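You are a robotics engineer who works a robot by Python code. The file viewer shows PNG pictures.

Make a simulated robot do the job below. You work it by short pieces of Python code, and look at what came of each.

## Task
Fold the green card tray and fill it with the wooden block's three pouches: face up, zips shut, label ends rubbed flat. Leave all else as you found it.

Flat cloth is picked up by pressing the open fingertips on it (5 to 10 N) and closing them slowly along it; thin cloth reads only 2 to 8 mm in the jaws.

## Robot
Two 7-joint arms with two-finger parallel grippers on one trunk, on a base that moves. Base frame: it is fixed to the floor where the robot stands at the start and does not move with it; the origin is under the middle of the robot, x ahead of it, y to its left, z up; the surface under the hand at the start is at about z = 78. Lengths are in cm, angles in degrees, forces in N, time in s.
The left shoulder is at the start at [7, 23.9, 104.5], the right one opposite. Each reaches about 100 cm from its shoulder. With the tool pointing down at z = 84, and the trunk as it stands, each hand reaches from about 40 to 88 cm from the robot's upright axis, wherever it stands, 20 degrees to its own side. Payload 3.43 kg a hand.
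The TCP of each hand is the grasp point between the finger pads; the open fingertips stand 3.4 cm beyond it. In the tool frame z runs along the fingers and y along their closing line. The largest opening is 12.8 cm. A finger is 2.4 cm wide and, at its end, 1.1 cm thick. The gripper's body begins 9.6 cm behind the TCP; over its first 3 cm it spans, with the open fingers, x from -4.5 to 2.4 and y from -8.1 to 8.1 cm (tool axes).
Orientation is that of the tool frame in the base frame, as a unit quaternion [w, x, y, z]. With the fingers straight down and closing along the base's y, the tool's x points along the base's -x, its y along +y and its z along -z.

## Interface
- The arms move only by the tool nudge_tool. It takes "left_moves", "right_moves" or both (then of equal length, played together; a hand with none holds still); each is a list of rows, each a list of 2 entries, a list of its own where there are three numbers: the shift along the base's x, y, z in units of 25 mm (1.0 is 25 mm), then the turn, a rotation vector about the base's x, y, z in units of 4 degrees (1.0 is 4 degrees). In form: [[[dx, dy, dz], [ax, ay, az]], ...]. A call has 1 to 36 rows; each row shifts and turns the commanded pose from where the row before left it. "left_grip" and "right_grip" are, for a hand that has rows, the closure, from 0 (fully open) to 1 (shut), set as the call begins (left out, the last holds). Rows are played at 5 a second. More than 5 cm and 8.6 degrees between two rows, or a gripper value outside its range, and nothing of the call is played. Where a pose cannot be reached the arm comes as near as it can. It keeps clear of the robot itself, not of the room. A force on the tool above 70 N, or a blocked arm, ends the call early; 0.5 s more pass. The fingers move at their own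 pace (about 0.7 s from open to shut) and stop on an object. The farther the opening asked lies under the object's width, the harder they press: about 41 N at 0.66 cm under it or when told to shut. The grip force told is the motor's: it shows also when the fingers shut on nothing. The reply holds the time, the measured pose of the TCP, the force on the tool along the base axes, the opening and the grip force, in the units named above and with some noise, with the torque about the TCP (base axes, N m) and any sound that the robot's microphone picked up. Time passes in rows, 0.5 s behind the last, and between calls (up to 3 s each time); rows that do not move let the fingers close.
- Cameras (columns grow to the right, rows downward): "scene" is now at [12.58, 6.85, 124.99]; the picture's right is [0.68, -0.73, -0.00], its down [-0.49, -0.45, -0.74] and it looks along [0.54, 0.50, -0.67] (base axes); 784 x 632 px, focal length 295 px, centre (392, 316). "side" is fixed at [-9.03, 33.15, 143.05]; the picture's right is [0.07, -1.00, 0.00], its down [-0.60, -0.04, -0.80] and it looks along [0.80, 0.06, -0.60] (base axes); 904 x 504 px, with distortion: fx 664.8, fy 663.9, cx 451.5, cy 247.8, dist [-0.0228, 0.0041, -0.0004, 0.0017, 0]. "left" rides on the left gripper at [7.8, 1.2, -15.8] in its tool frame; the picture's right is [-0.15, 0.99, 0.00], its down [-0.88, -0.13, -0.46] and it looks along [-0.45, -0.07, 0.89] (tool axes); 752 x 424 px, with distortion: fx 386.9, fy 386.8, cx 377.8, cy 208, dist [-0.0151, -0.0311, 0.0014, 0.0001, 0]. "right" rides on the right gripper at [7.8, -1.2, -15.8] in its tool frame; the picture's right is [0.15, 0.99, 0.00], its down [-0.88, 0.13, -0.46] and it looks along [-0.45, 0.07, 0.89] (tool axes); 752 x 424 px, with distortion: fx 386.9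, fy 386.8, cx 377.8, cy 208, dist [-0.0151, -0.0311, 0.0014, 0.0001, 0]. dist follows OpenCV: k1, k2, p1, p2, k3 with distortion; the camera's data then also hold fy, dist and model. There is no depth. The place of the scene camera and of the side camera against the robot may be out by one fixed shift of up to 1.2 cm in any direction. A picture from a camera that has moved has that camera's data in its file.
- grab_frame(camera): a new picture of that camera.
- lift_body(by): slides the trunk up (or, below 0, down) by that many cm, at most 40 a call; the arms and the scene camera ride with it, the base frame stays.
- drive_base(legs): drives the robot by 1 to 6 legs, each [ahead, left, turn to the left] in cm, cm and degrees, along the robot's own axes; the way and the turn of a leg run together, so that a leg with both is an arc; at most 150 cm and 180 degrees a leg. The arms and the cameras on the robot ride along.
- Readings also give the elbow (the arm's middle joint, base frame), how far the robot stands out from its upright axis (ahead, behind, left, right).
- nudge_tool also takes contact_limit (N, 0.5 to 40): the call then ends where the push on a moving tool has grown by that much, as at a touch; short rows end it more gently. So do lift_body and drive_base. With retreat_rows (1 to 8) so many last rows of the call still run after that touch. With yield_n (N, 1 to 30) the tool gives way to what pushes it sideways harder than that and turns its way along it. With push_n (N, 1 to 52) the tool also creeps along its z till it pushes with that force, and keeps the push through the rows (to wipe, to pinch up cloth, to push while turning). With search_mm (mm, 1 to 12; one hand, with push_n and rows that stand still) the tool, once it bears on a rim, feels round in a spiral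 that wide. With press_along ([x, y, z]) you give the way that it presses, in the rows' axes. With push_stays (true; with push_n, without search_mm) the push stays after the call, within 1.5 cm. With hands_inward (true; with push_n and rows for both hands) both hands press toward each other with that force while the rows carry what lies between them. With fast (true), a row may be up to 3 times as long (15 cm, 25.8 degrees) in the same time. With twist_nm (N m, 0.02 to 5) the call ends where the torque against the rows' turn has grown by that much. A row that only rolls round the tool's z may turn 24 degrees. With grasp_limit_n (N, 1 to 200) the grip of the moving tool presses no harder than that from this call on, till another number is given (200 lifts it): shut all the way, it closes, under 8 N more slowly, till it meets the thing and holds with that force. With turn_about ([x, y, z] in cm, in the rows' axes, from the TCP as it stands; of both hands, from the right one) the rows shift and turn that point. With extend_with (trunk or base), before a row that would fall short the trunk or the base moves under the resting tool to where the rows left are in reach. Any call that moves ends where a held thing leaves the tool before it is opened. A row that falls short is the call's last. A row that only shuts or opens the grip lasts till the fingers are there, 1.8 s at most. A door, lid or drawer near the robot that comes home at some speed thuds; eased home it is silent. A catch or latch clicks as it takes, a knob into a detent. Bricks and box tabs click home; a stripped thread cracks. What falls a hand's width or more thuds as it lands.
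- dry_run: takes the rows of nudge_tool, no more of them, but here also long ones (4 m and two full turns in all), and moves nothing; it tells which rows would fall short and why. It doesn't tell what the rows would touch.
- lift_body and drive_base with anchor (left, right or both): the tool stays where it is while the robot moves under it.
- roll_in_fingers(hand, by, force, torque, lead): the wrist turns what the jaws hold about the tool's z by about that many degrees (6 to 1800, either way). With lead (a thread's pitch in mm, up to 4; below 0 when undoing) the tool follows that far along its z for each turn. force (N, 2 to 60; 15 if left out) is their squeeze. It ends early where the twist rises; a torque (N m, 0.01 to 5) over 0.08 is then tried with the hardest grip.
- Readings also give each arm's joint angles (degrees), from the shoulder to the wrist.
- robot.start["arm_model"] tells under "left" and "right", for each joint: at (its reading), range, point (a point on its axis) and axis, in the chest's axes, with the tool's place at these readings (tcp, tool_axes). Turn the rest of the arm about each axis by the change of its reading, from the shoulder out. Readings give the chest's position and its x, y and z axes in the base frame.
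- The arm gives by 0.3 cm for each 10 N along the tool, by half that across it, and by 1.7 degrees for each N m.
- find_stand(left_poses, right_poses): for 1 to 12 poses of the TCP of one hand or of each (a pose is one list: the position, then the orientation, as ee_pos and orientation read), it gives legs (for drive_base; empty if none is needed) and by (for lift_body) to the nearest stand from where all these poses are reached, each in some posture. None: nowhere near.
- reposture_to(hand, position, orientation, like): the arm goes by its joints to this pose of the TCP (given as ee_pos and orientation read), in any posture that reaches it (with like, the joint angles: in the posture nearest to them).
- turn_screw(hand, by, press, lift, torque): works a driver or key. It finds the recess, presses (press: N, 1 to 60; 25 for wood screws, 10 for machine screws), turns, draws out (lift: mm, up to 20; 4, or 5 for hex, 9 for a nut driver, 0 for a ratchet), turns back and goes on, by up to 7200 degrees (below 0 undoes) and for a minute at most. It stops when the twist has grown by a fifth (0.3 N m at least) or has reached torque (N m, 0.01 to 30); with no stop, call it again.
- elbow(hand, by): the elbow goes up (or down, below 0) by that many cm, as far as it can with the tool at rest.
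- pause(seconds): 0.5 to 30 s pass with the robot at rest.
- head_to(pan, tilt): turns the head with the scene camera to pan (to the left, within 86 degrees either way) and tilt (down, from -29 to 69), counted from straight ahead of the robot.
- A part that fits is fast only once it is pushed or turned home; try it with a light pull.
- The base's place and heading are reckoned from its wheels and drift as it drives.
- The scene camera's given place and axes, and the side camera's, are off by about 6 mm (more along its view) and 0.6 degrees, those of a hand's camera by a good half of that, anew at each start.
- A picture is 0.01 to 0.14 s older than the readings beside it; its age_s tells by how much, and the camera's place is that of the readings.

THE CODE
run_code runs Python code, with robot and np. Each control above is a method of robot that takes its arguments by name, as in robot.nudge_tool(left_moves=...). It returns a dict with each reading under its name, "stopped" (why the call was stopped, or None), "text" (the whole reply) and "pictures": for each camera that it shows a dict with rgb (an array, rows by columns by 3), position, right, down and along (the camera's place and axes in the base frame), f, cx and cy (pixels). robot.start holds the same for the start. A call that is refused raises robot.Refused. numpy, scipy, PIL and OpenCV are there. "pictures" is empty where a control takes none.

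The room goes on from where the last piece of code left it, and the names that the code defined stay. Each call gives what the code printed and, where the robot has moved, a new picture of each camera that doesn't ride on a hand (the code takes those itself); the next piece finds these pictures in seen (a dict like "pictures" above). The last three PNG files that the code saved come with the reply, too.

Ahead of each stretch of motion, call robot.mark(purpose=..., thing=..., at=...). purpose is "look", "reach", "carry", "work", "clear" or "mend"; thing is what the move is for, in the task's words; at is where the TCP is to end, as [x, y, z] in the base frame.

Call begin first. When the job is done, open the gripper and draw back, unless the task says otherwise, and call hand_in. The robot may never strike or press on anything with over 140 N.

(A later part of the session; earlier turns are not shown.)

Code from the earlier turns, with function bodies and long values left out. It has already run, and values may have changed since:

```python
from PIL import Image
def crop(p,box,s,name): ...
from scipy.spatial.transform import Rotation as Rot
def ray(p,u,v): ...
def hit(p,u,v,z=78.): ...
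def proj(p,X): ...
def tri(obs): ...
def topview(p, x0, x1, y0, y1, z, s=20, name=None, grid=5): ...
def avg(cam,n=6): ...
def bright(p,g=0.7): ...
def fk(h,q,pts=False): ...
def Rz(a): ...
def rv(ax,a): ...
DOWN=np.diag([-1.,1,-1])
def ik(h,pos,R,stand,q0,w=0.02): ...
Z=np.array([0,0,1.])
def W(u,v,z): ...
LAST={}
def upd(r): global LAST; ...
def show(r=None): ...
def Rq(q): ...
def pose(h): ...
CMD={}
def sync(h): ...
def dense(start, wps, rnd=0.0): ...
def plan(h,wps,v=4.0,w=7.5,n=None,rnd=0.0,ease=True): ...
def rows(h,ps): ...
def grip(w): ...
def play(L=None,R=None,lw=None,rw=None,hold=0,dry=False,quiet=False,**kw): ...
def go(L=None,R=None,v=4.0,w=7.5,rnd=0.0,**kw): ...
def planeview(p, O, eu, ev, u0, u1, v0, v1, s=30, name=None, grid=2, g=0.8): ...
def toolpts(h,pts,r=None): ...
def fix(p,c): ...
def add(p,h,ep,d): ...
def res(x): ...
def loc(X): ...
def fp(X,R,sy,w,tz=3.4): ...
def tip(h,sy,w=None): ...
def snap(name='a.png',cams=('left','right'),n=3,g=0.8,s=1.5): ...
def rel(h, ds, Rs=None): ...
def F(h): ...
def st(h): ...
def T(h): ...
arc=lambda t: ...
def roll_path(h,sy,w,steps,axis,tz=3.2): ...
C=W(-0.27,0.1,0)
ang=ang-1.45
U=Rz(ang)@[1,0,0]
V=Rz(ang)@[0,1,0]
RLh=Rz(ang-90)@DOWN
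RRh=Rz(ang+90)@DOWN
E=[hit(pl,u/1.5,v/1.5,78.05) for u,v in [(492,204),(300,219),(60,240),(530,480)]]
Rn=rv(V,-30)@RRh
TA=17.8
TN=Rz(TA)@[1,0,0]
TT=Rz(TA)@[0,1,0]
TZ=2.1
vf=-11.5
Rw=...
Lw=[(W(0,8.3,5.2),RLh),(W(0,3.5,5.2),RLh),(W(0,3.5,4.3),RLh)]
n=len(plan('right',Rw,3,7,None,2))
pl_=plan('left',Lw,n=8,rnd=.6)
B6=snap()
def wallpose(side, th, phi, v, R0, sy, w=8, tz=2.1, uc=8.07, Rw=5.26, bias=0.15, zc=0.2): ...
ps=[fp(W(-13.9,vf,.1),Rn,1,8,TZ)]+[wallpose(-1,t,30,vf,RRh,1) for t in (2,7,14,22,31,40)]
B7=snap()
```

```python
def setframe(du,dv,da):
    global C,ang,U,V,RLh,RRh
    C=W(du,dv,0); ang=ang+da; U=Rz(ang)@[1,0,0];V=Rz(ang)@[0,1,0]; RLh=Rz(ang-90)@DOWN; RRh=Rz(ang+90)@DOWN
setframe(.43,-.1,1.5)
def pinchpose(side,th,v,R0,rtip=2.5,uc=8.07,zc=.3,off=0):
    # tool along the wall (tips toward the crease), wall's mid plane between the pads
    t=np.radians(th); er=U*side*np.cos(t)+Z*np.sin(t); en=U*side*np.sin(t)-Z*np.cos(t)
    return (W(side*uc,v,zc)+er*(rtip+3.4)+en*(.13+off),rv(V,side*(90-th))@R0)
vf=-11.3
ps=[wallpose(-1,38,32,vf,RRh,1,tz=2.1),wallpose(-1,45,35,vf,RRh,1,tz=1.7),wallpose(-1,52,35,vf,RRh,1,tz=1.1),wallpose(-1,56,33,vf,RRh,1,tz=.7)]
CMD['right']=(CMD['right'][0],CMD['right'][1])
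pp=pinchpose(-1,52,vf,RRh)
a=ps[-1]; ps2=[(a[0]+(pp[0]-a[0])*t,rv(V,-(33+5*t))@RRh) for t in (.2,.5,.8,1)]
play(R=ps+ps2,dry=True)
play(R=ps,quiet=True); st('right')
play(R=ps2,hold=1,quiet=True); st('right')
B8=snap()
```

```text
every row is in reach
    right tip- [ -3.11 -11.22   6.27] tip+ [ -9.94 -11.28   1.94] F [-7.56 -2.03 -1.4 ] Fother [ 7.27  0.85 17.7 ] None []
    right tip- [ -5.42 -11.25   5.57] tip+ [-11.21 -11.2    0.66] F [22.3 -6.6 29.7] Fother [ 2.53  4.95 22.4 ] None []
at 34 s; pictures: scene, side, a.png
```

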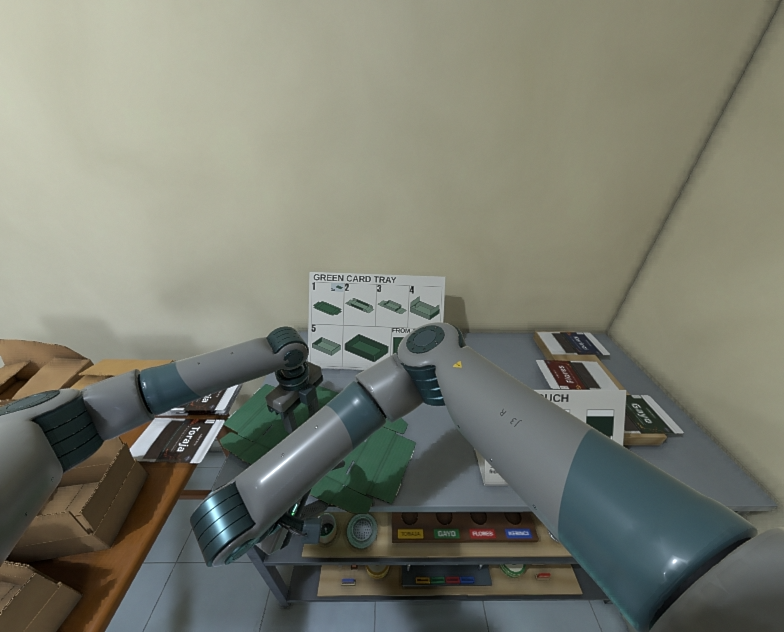

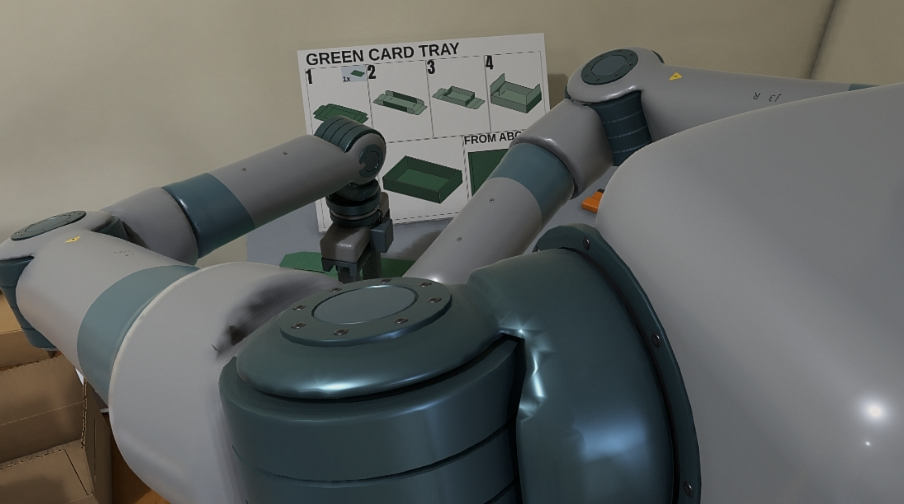

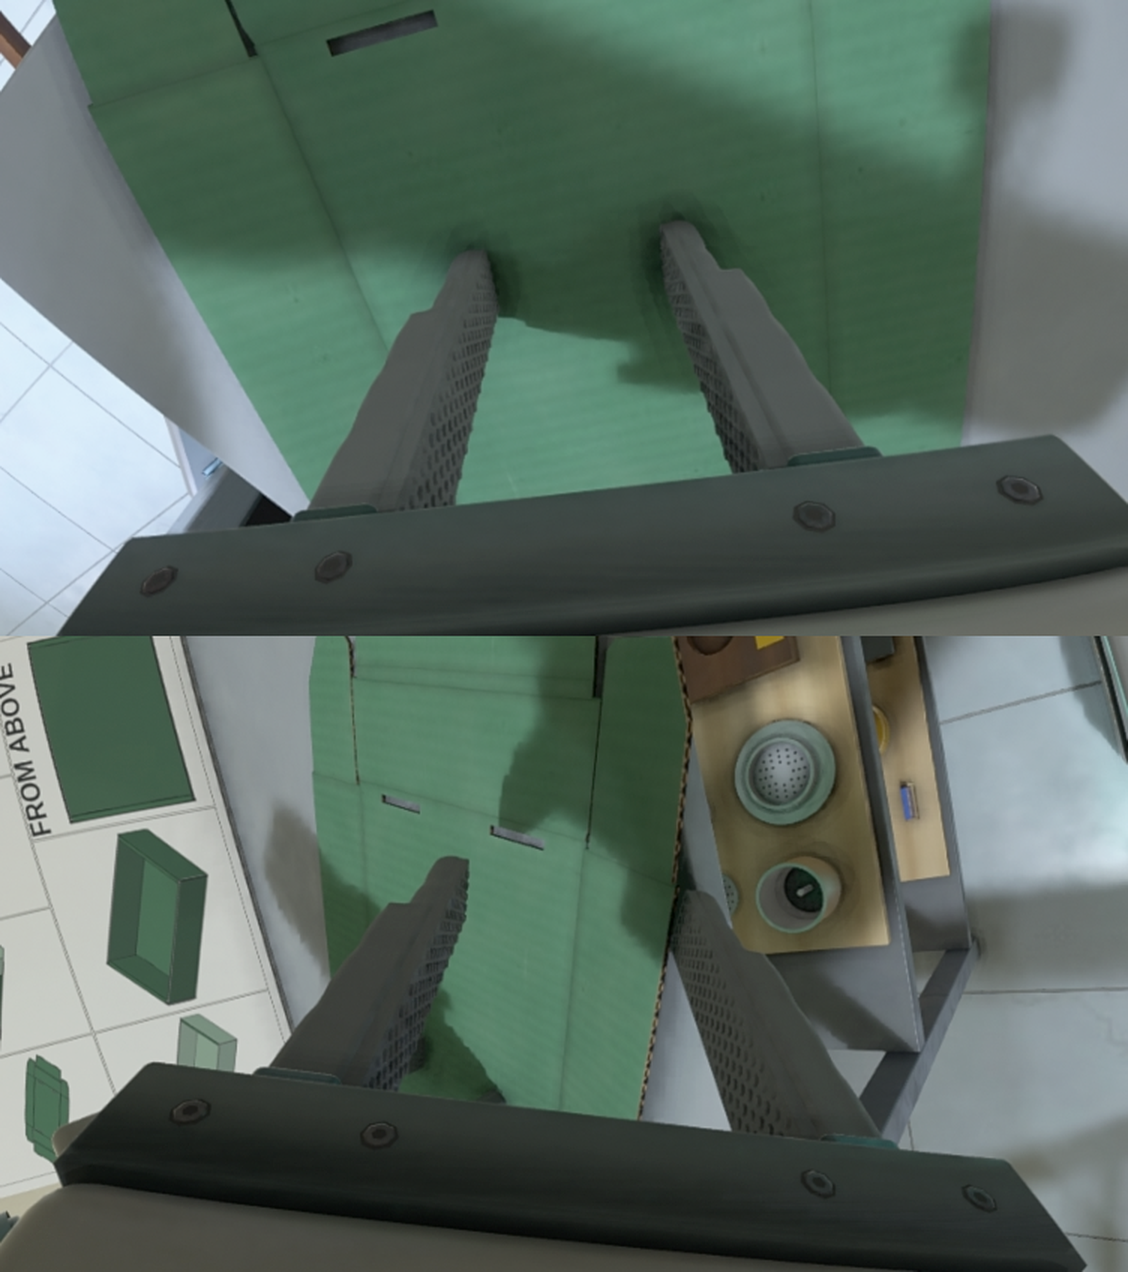

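```python
robot.mark(purpose='mend',thing='green card tray: take the finger off the table',at=pose('right')[0].tolist())
play(R=rel('right',[(.4,0,.7),(.8,0,1.4)]),hold=1,quiet=True); st('right')
B8=snap(None)
planeview(B8['right'],W(0,0,.3),U,V,-17,12,-22,2,40,'b.png',grid=1)
planeview(B8['left'],W(0,0,.3),U,V,-17,16,-6,15,36,'c.png',grid=1)
print(loc(B8['left']['position']),loc(B8['right']['position']))
```

```text
right tip- [ -5.49 -11.11   6.04] tip+ [-11.77 -11.12   1.14] F [ 0.63 -0.09  0.4 ] Fother [ 4.31  2.54 18.8 ] None []
[ 0.85 11.45 19.14] [-19.5  -19.19  19.55]
at 35 s; pictures: scene, side, b.png, c.png
```

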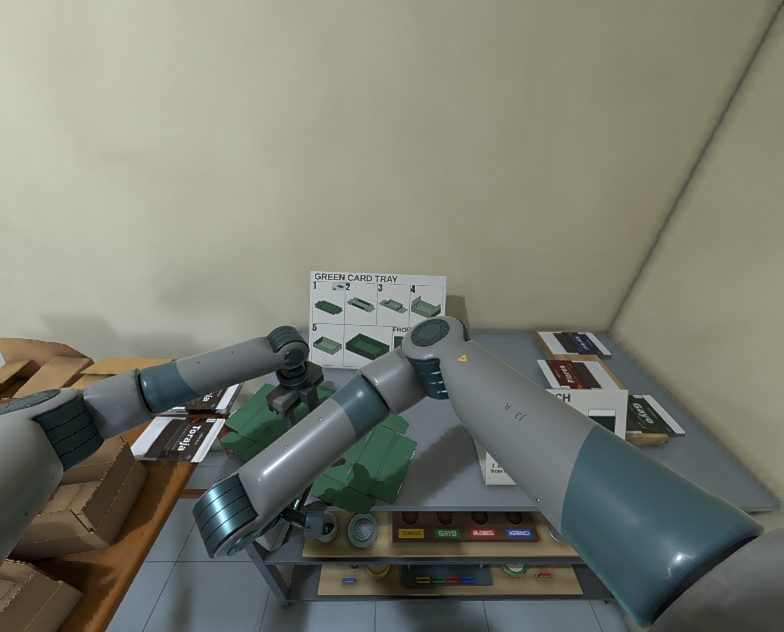

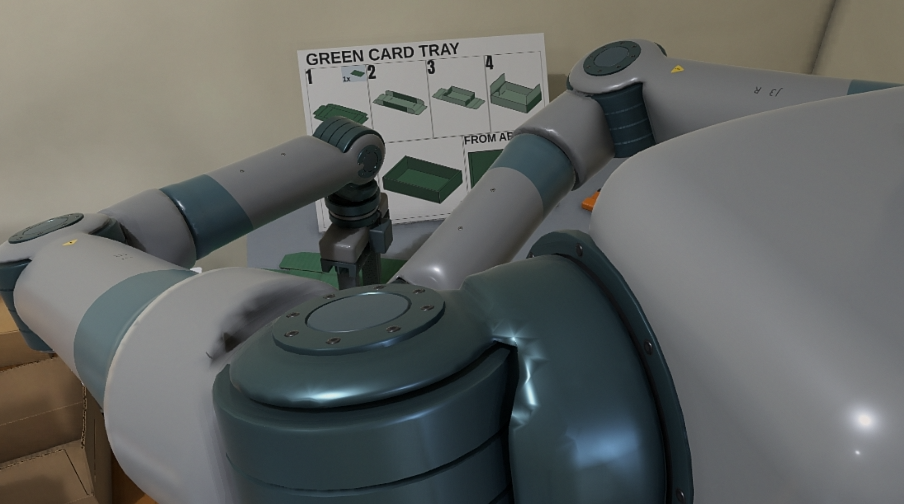

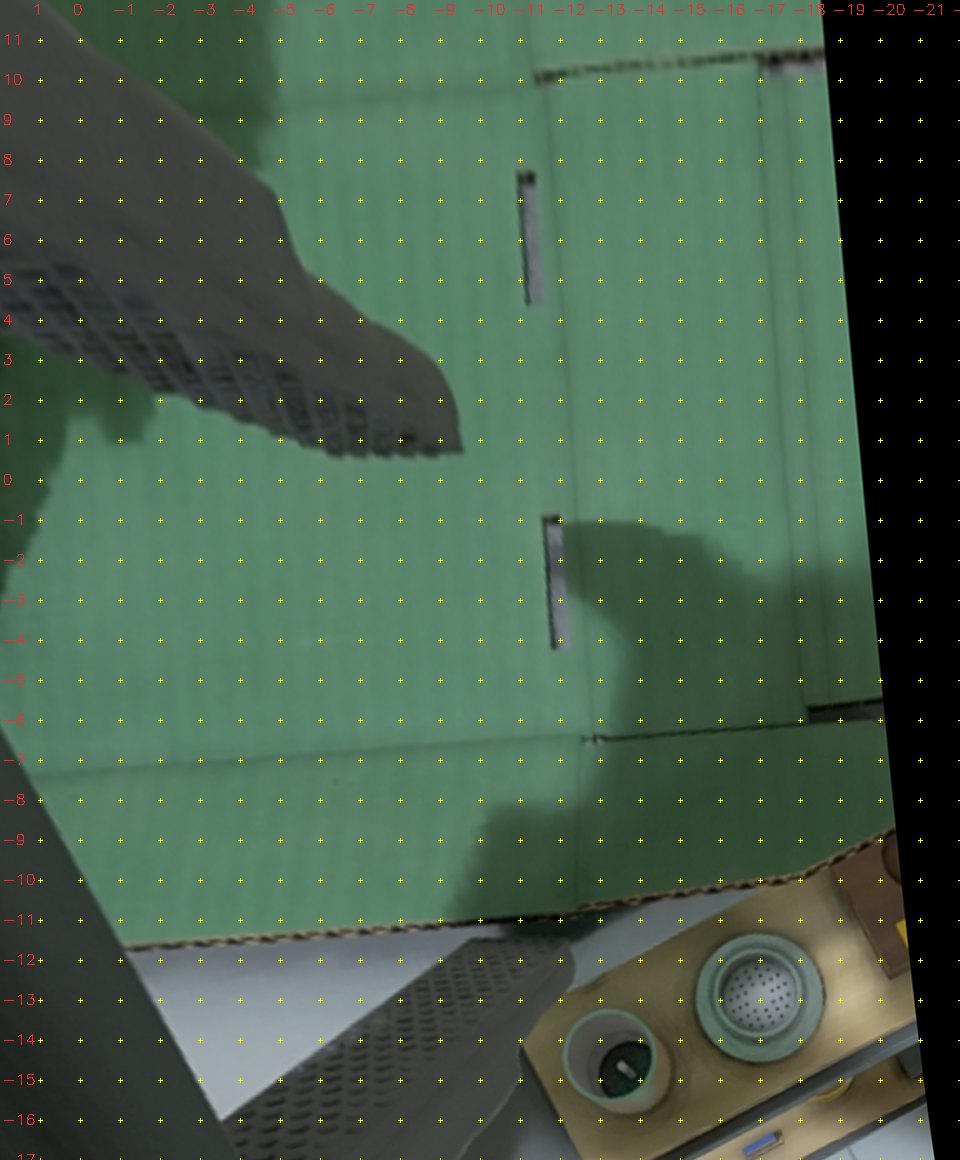

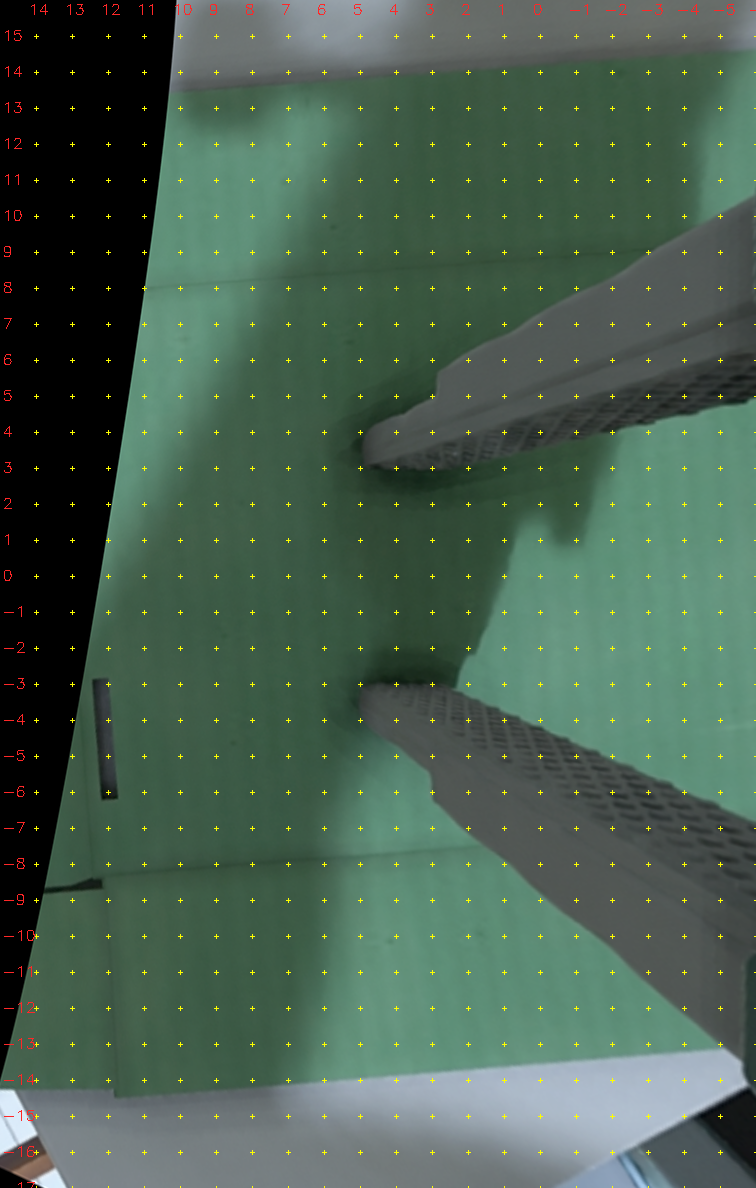

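```python
setframe(.75,.33,4.5)
robot.mark(purpose='work',thing='green card tray: fold the near long wall up',at=wallpose(-1,90,0,vf,RRh,1)[0].tolist())
sync('left'); play(L=[CMD['left']]*4,push_n=35,push_stays=True,quiet=True); st('left')
sync('right'); vf=-11.0
def tippose(side,th,v,R0,sy,w=8,r=4.1,uc=8.07,zc=.3,tk=.25):
    t=np.radians(th); er=U*side*np.cos(t)+Z*np.sin(t); en=U*side*np.sin(t)-Z*np.cos(t)
    return fp(W(side*uc,v,zc)+er*r+en*tk,R0,sy,w,3.4)
seq=[(15,38,2.8),(20,38,2.3),(26,38,1.9),(34,38,1.8),(44,35,1.8),(54,29,1.9),(64,22,2.0)]
ps=[wallpose(-1,t,p,vf,RRh,1,tz=z,bias=.1) for t,p,z in seq]
print([loc(p+R@[0,4,3.4]) for p,R in ps])
play(R=ps,hold=1,quiet=True); st('right')
B9=snap()
```

```text
left tip- [-3.46  3.73  0.29] tip+ [2.42 3.21 0.31] F [ 0.48  2.06 36.6 ] Fother [0.29 0.13 0.6 ] None []
[array([-12.71, -11.  ,   0.97]), array([-12.28, -11.  ,   1.  ]), array([-11.83, -11.  ,   1.19]), array([-11.42, -11.  ,   1.74]), array([-10.93, -11.  ,   2.4 ]), array([-10.46, -11.  ,   3.  ]), array([ -9.9, -11. ,   3.5])]
    right tip- [ -2.92 -10.85   6.33] tip+ [-10.44 -10.9    3.38] F [-5.16 -1.56 -1.6 ] Fother [-0.06  1.5  36.1 ] None []
at 37 s; pictures: scene, side, a.png
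```

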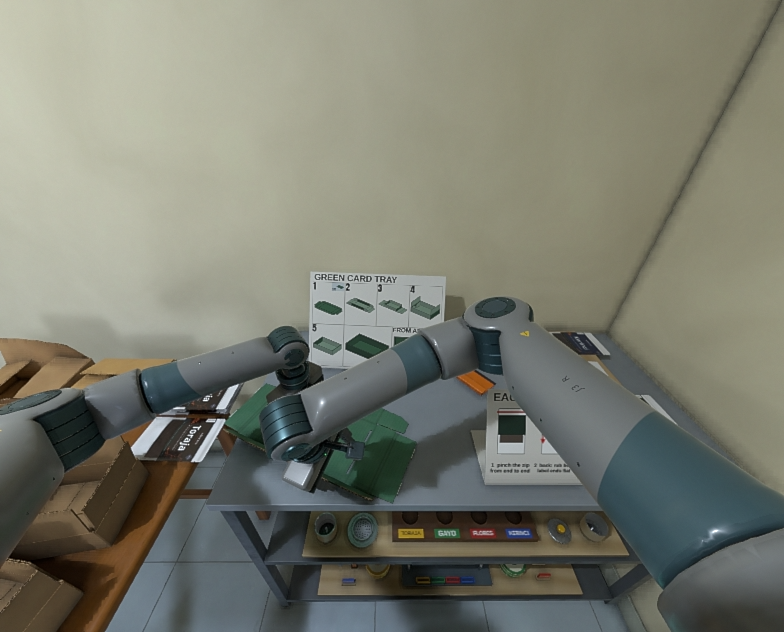

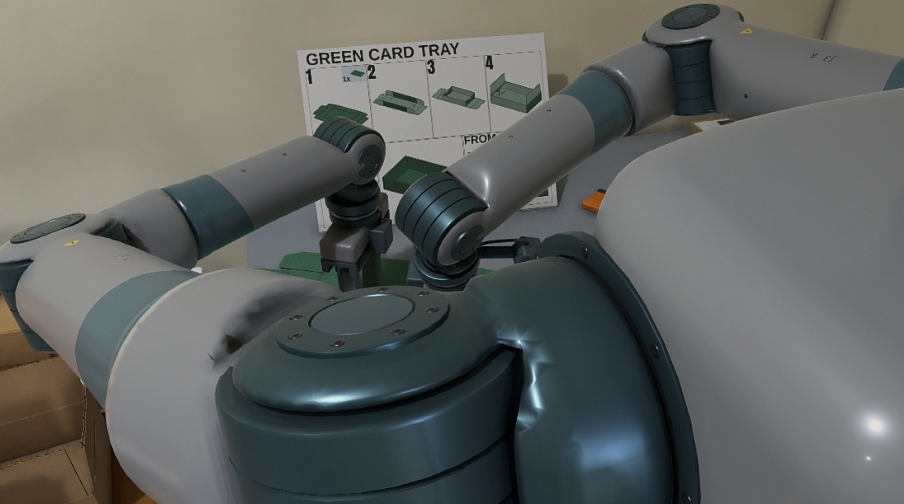

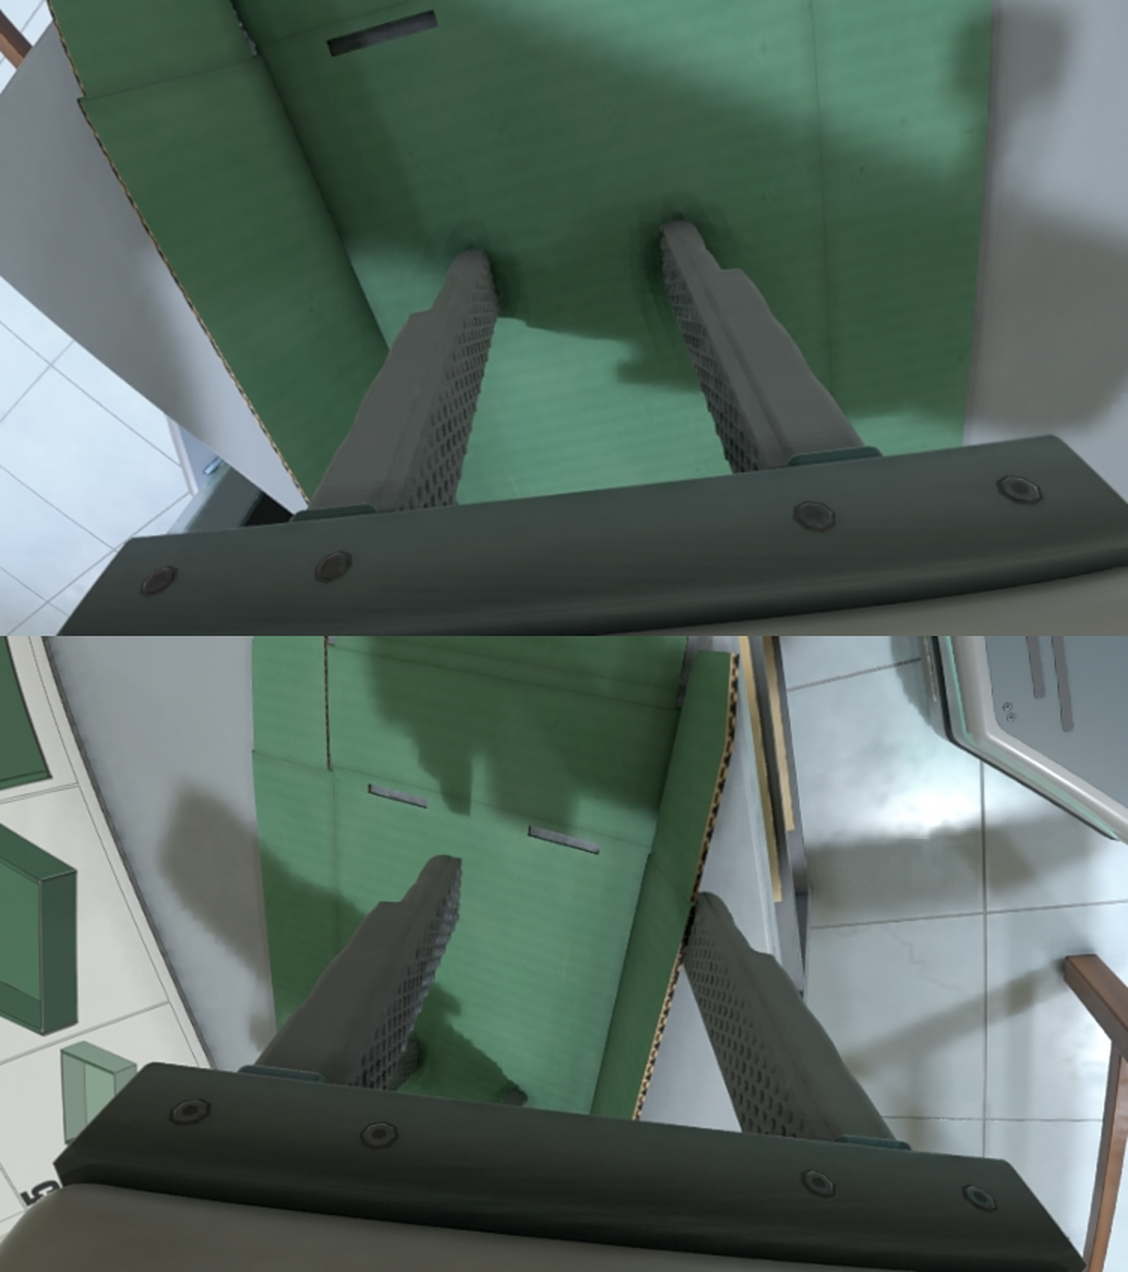

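```python
ps=[wallpose(-1,t,p,vf,RRh,1,tz=z,bias=.1) for t,p,z in [(74,15,2.0),(84,8,2.0),(94,1,2.0)]]+[tippose(-1,t,vf,RRh,1,r=4.0) for t in (104,112,119)]
play(R=ps,hold=1,quiet=True); st('right')
B9=snap(None)
play(R=[tippose(-1,t,vf,RRh,1,r=4.0) for t in (105,90,78)],quiet=True); st('right')
B10=snap(None)
Image.fromarray(np.vstack([np.hstack([bright(B[c])['rgb'] for c in ('left','right')]) for B in (B9,B10)])).save('a.png')
planeview(B10['right'],W(0,0,.3),U,V,-12,12,-22,2,40,'b.png',grid=1)
planeview(B10['right'],W(0,0,5.55),U,V,-12,2,-22,2,40,'c.png',grid=1);
```

```text
right tip- [  1.1  -10.9    3.89] tip+ [ -6.98 -10.93   3.93] F [-4.49  0.62  1.5 ] Fother [-0.5   1.86 35.1 ] None []
    right tip- [ -1.34 -10.97   4.16] tip+ [ -9.37 -10.99   4.14] F [-1.39  0.76 -0.3 ] Fother [-0.55  2.35 36.3 ] None []
at 40 s; pictures: scene, side, a.png, b.png, c.png
```

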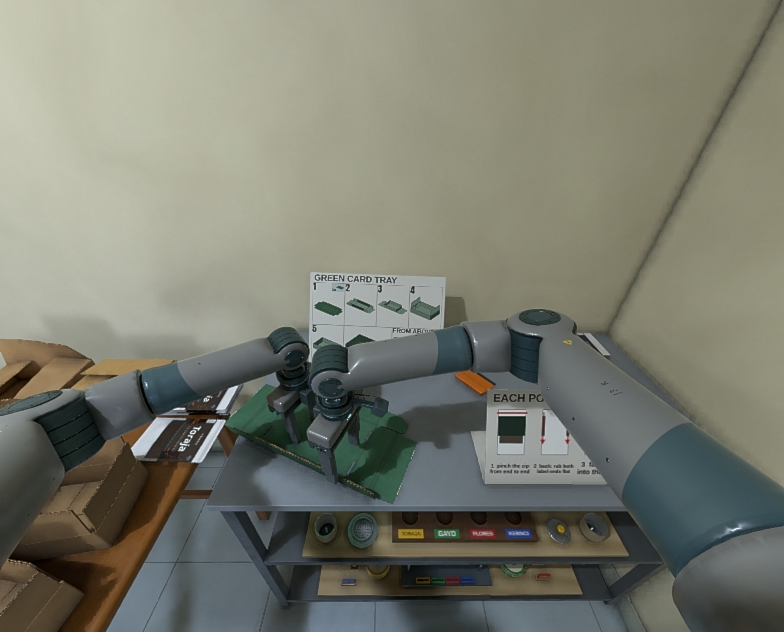

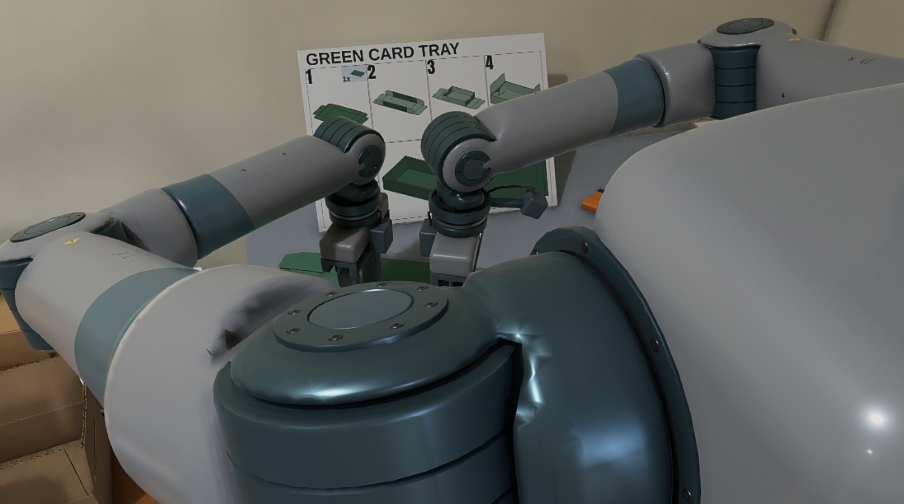

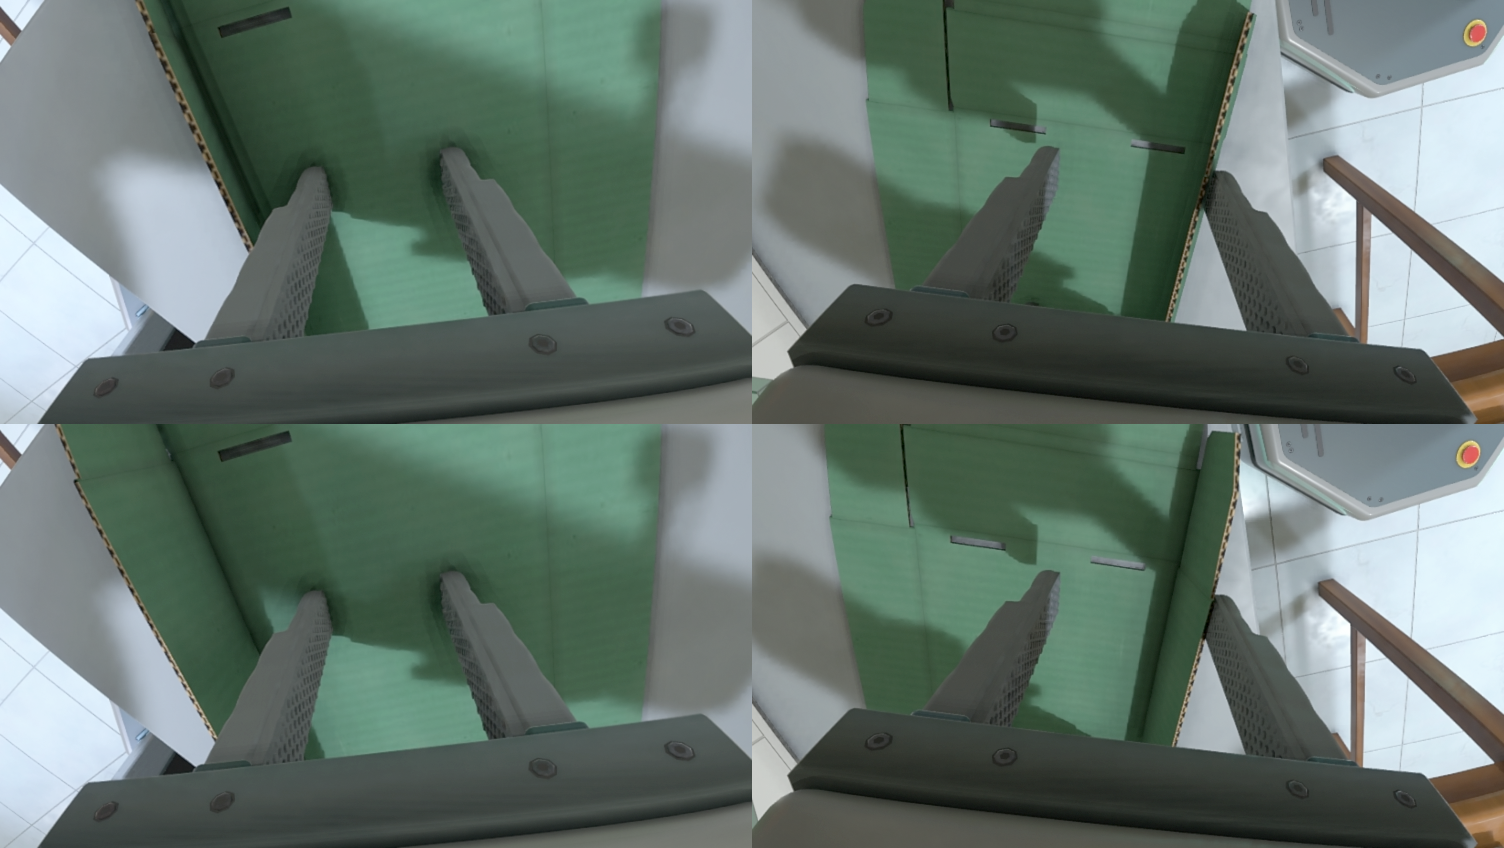

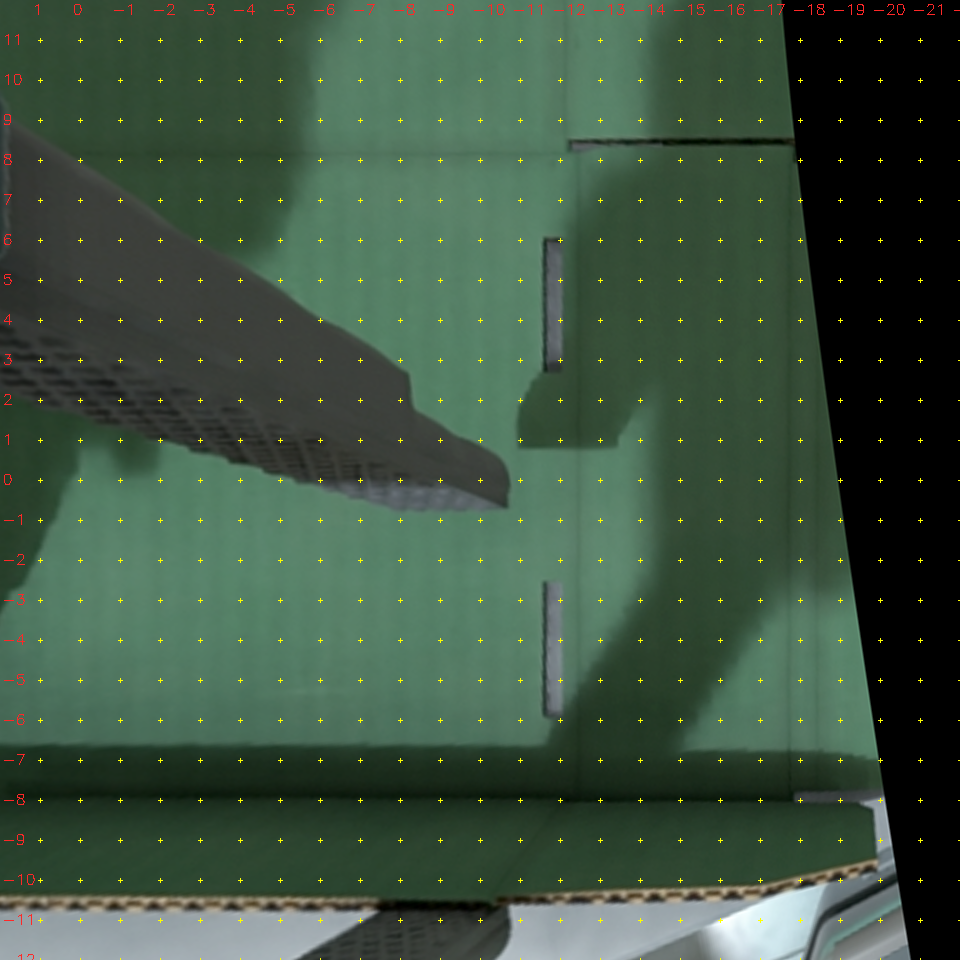

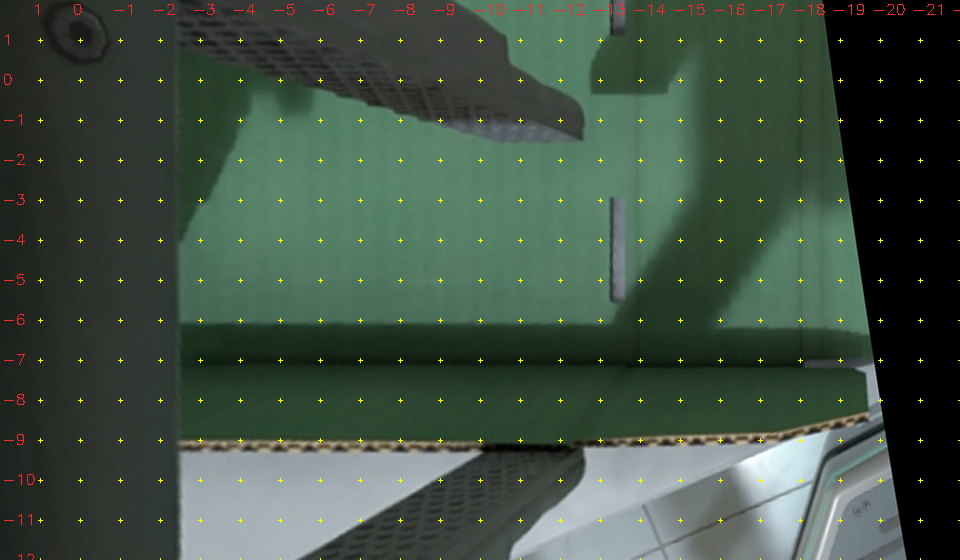

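```python
setframe(.08,.12,0)
sync('right'); vg=-9.5
pp=pinchpose(-1,90,vg,RRh,rtip=2.3)
robot.mark(purpose='reach',thing='green card tray: near long wall',at=pp[0].tolist())
go(R=[pp],v=1.2,rw=4,quiet=True); st('right')
play(R=[CMD['right']],rw=0,quiet=True); st('right'); print(LAST['right_gripper_width'],LAST['right_grip_force'])
# left: commanded pose lies about 1 cm under the measured one (35 N)
p,R=pose('left'); CMD['left']=(p-Z*1.05,R)
Lw=[(W(0,3.5,5.4),RLh),(W(13.4,5,5.4),RLh),(W(13.4,5,4.2),RLh)]
robot.mark(purpose='reach',thing='green card tray: far long wall, hold it flat',at=W(13.4,5,3.7).tolist())
go(L=Lw,v=3,rnd=1,quiet=True); st('left')
B11=snap()
```

```text
right tip- [-6.16 -9.58  2.72] tip+ [-10.18  -9.59   2.72] F [-1.28 -0.24 -0.5 ] Fother [-0.8   2.73 33.7 ] None []
    right tip- [-8.17 -9.43  2.65] tip+ [-8.33 -9.43  2.65] F [1.32 0.85 1.9 ] Fother [-1.41  1.86 33.9 ] None []
0.16 40.7
    left tip- [10.1   5.06  0.24] tip+ [16.11  5.02  0.15] F [-1.45 -0.56  4.3 ] Fother [1.1  1.93 2.5 ] None []
at 44 s; pictures: scene, side, a.png
```

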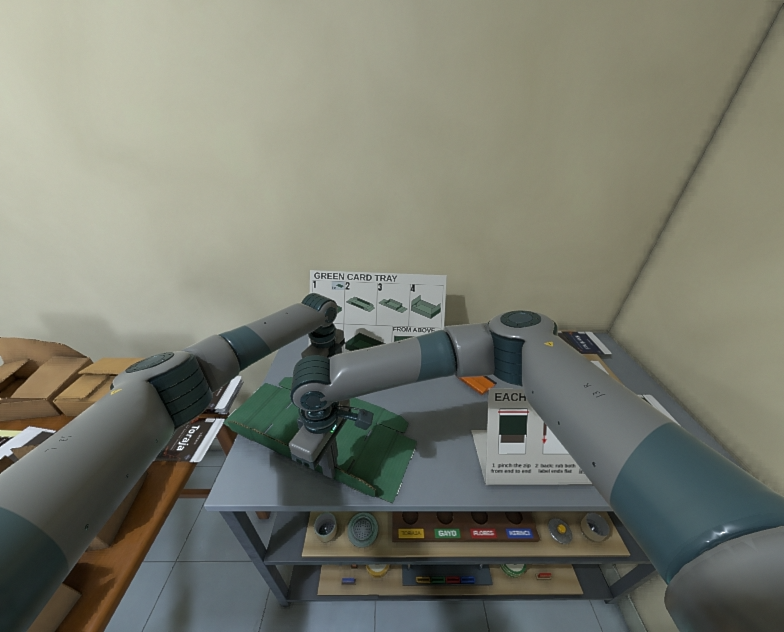

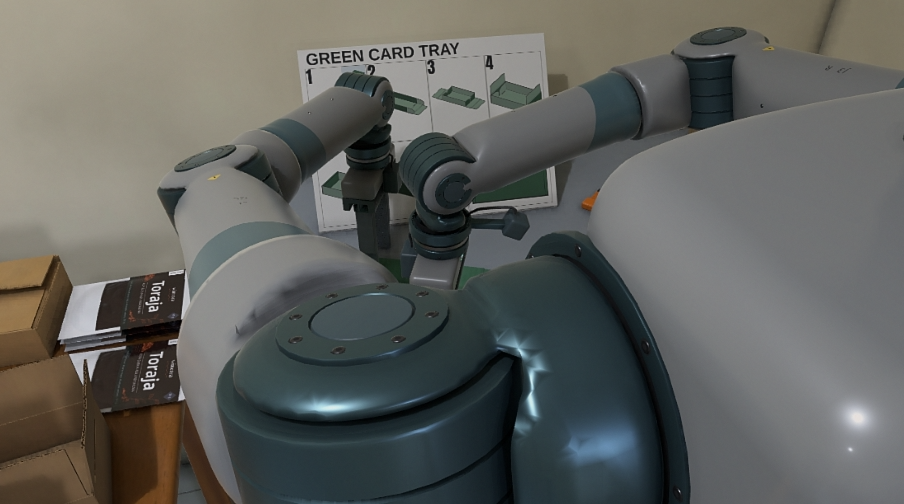

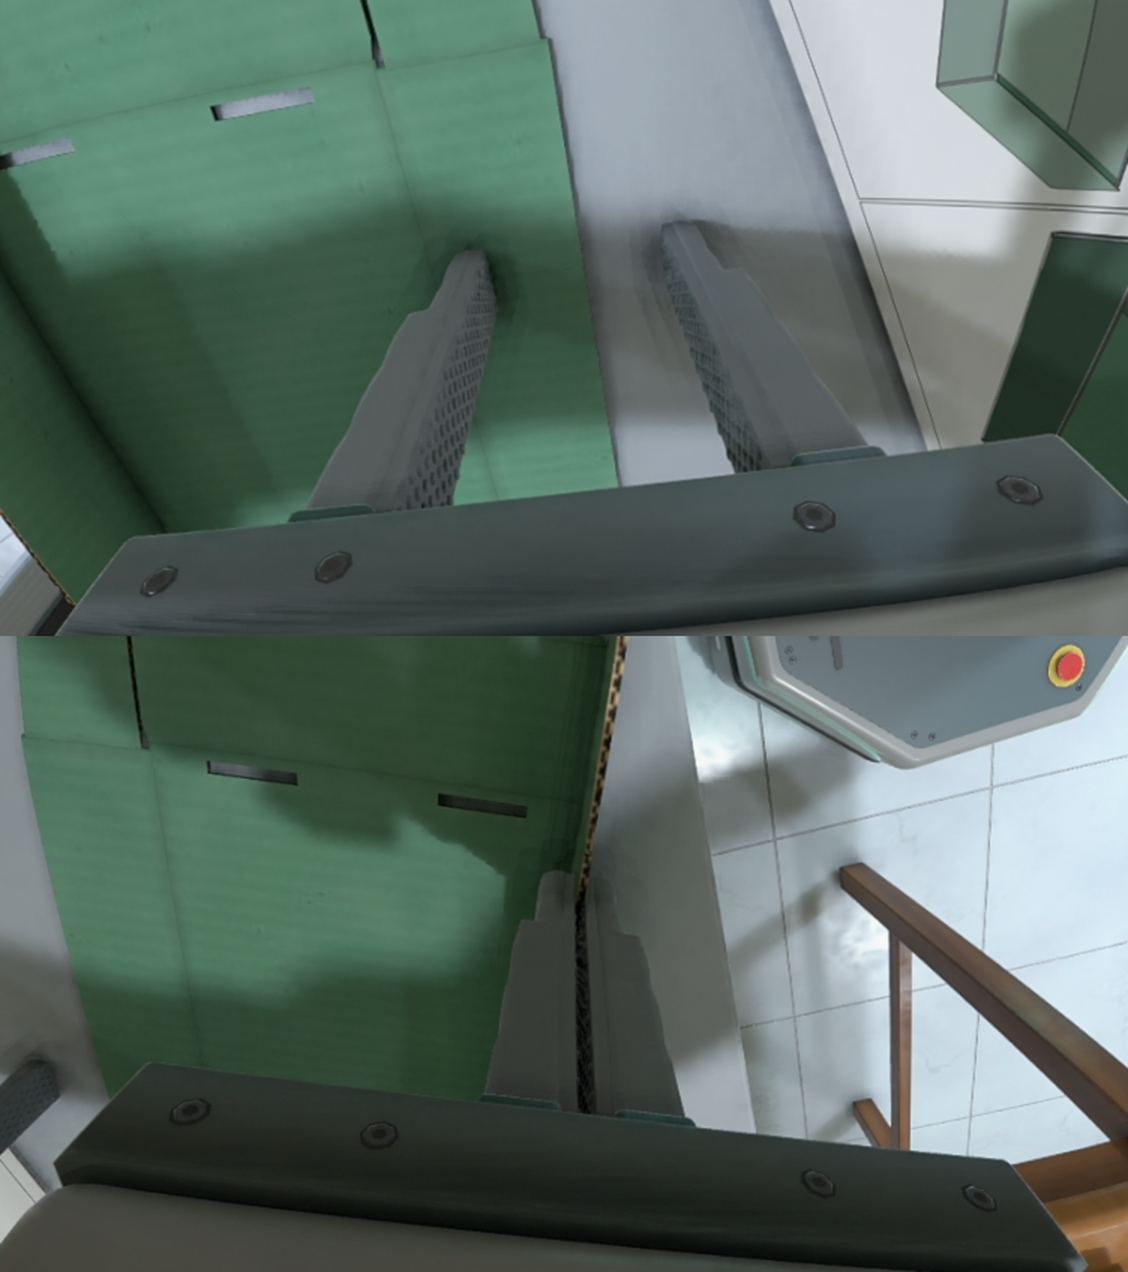

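```python
robot.mark(purpose='work',thing='green card tray: bend the near wall over and crease the far wall',at=W(1,-9.4,17).tolist())
sync('left'); play(L=[CMD['left']]*4,push_n=22,push_stays=True,quiet=True); st('left'); st('right')
sync('right'); p0,R0_=CMD['right']; cr=W(-8.07,0,.25); off=p0-cr
def vpose(beta,tau):
    b=np.radians(beta); c=W(8.07-16.14*np.cos(b),0,.25+16.14*np.sin(b)); Rt=rv(V,tau)
    return (c+Rt@off,Rt@R0_)
ps1=[vpose(0,t) for t in (4,11,18,25,32,37,40)]
ps2=[vpose(b,t) for b,t in [(3,40),(9,40),(16,40),(24,40),(32,41),(40,43),(47,45),(53,47),(56,48)]]
play(R=ps1+ps2,dry=True)
play(R=ps1,quiet=True); st('right'); print(T('right'), np.degrees(Rot.from_matrix(pose('right')[1]@R0_.T).as_rotvec()@V))
B12=snap(None)
play(R=ps2,hold=1,quiet=True); st('right'); print(T('right'))
B13=snap(None)
Image.fromarray(np.vstack([np.hstack([bright(B[c])['rgb'] for c in ('left','right')]) for B in (B12,B13)])).save('a.png')
```

```text
left tip- [10.19  5.17  0.25] tip+ [16.2   5.13  0.09] F [-2.41  0.95 21.2 ] Fother [1.03 2.62 3.6 ] None []
    right tip- [-8.   -9.41  2.65] tip+ [-8.16 -9.41  2.65] F [1.03 2.62 3.6 ] Fother [-2.41  0.95 21.2 ] None []
every row is in reach
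    right tip- [-6.38 -9.37  2.08] tip+ [-6.5  -9.37  2.18] F [2.51 0.97 2.2 ] Fother [-3.41  0.84 20.9 ] None []
[-0.11 -0.29  0.18] 39.88431390227037
    right tip- [ 0.76 -9.41 15.19] tip+ [ 0.65 -9.41 15.3 ] F [ 1.24  7.17 -5.3 ] Fother [-2.95 -0.62 22.5 ] None []
[-0.09 -0.36  0.28]
at 49 s; pictures: scene, side, a.png
```

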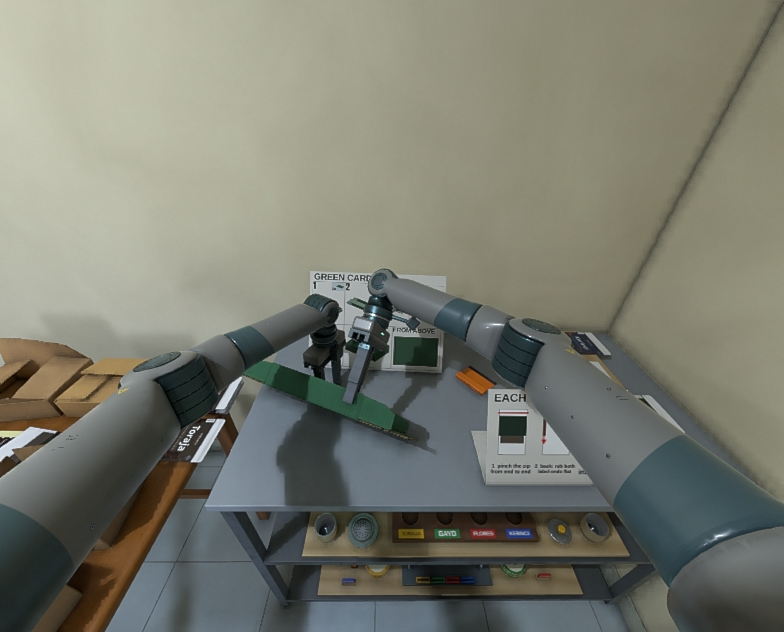

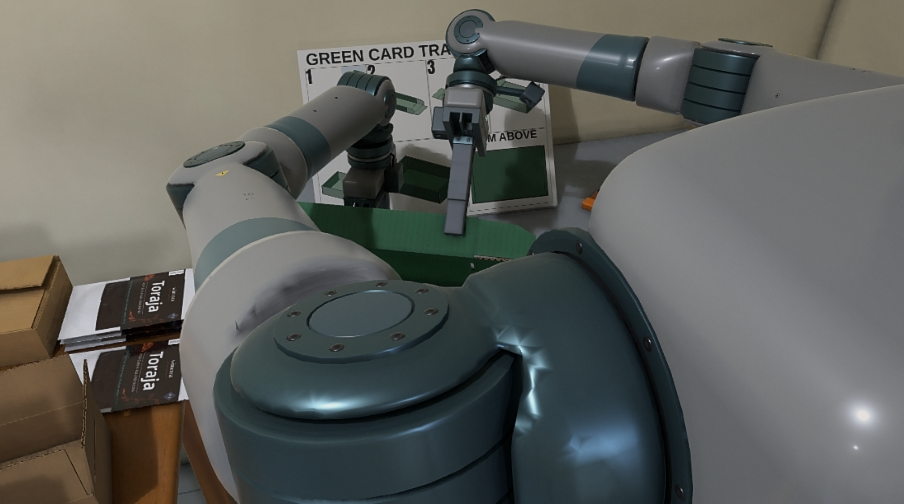

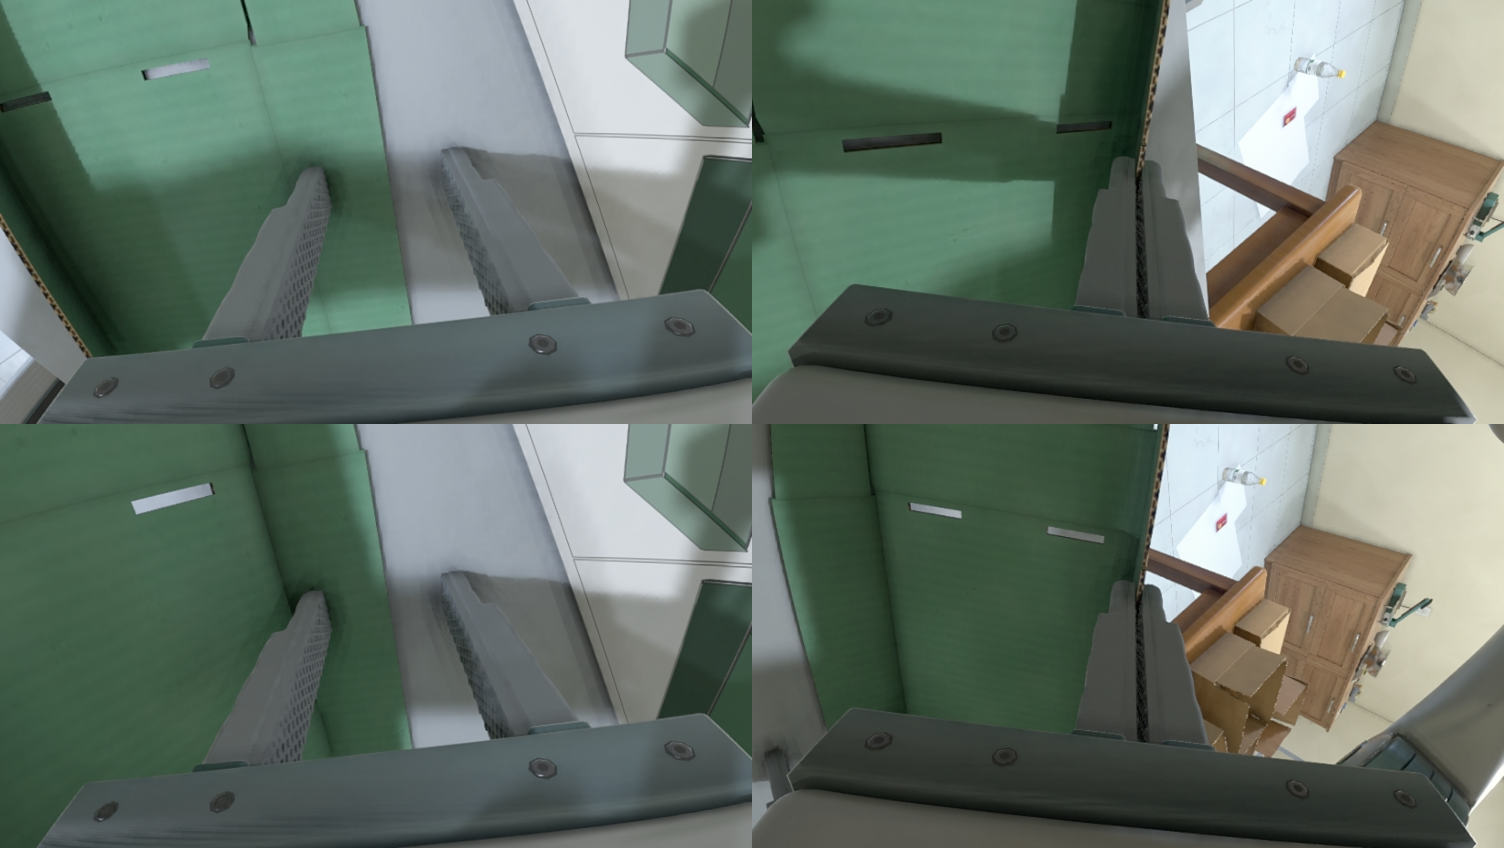

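```python
print(ang,C)
robot.mark(purpose='carry',thing='green card tray blank',at=W(-9,-10,6).tolist())
ps=[vpose(b,t) for b,t in [(53,46),(46,42),(38,36),(30,29),(25,25)]]
play(R=ps,quiet=True); st('right')
p,R=pose('left'); CMD['left']=(p-Z*1.1,R)
Cn=69.0*TN+24.6*TT; Cn[2]=78; an=-14.2; dR=Rz(an-ang)
def moved(ps): return (Cn+dR@(ps[0]-C),dR@ps[1])
e0=vpose(0,0); e1=moved(e0)
Rw=[vpose(14,14),(vpose(3,3)[0],vpose(3,3)[1]),(e1[0]+Z*.5,e1[1]),e1]
Un=dR@U;Vn=dR@V
Lw=[(W(12.5,5,11),RLh),(Cn+Un*(3)+Vn*4+Z*11.5,dR@RLh),(Cn+Un*(-1.2)+Vn*4+Z*8,dR@RLh)]
n=12
play(L=plan('left',Lw,n=n,rnd=2),R=[CMD['right']]+plan('right',Rw,n=n-1,rnd=1),quiet=True); st('right'); st('left')
C=Cn; ang=an; setframe(0,0,0)
B14=snap()
planeview(B14['right'],W(0,0,.3),U,V,-12,16,-22,6,40,'b.png',grid=1)
planeview(B14['left'],W(0,0,.3),U,V,-14,16,-8,18,36,'c.png',grid=1)
print(loc(B14['left']['position']),loc(B14['right']['position']))
```

```text
-6.119999999999999 [59.71 46.53 78.  ]
    right tip- [-5.41 -9.44  9.36] tip+ [-5.55 -9.44  9.42] F [ 3.04  7.27 -1.  ] Fother [-4.   -0.23 21.3 ] None []
    right tip- [-10.55 -10.26   2.77] tip+ [-10.7  -10.24   2.77] F [1.29 2.05 5.6 ] Fother [-0.52 -0.76  0.4 ] None []
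    left tip- [-4.77  2.33  4.78] tip+ [1.11 1.48 4.92] F [-0.52 -0.76  0.4 ] Fother [1.29 2.05 5.6 ] None []
[-0.85 11.67 23.54] [ -6.97 -17.35  22.09]
at 53 s; pictures: scene, side, a.png, b.png, c.png
```

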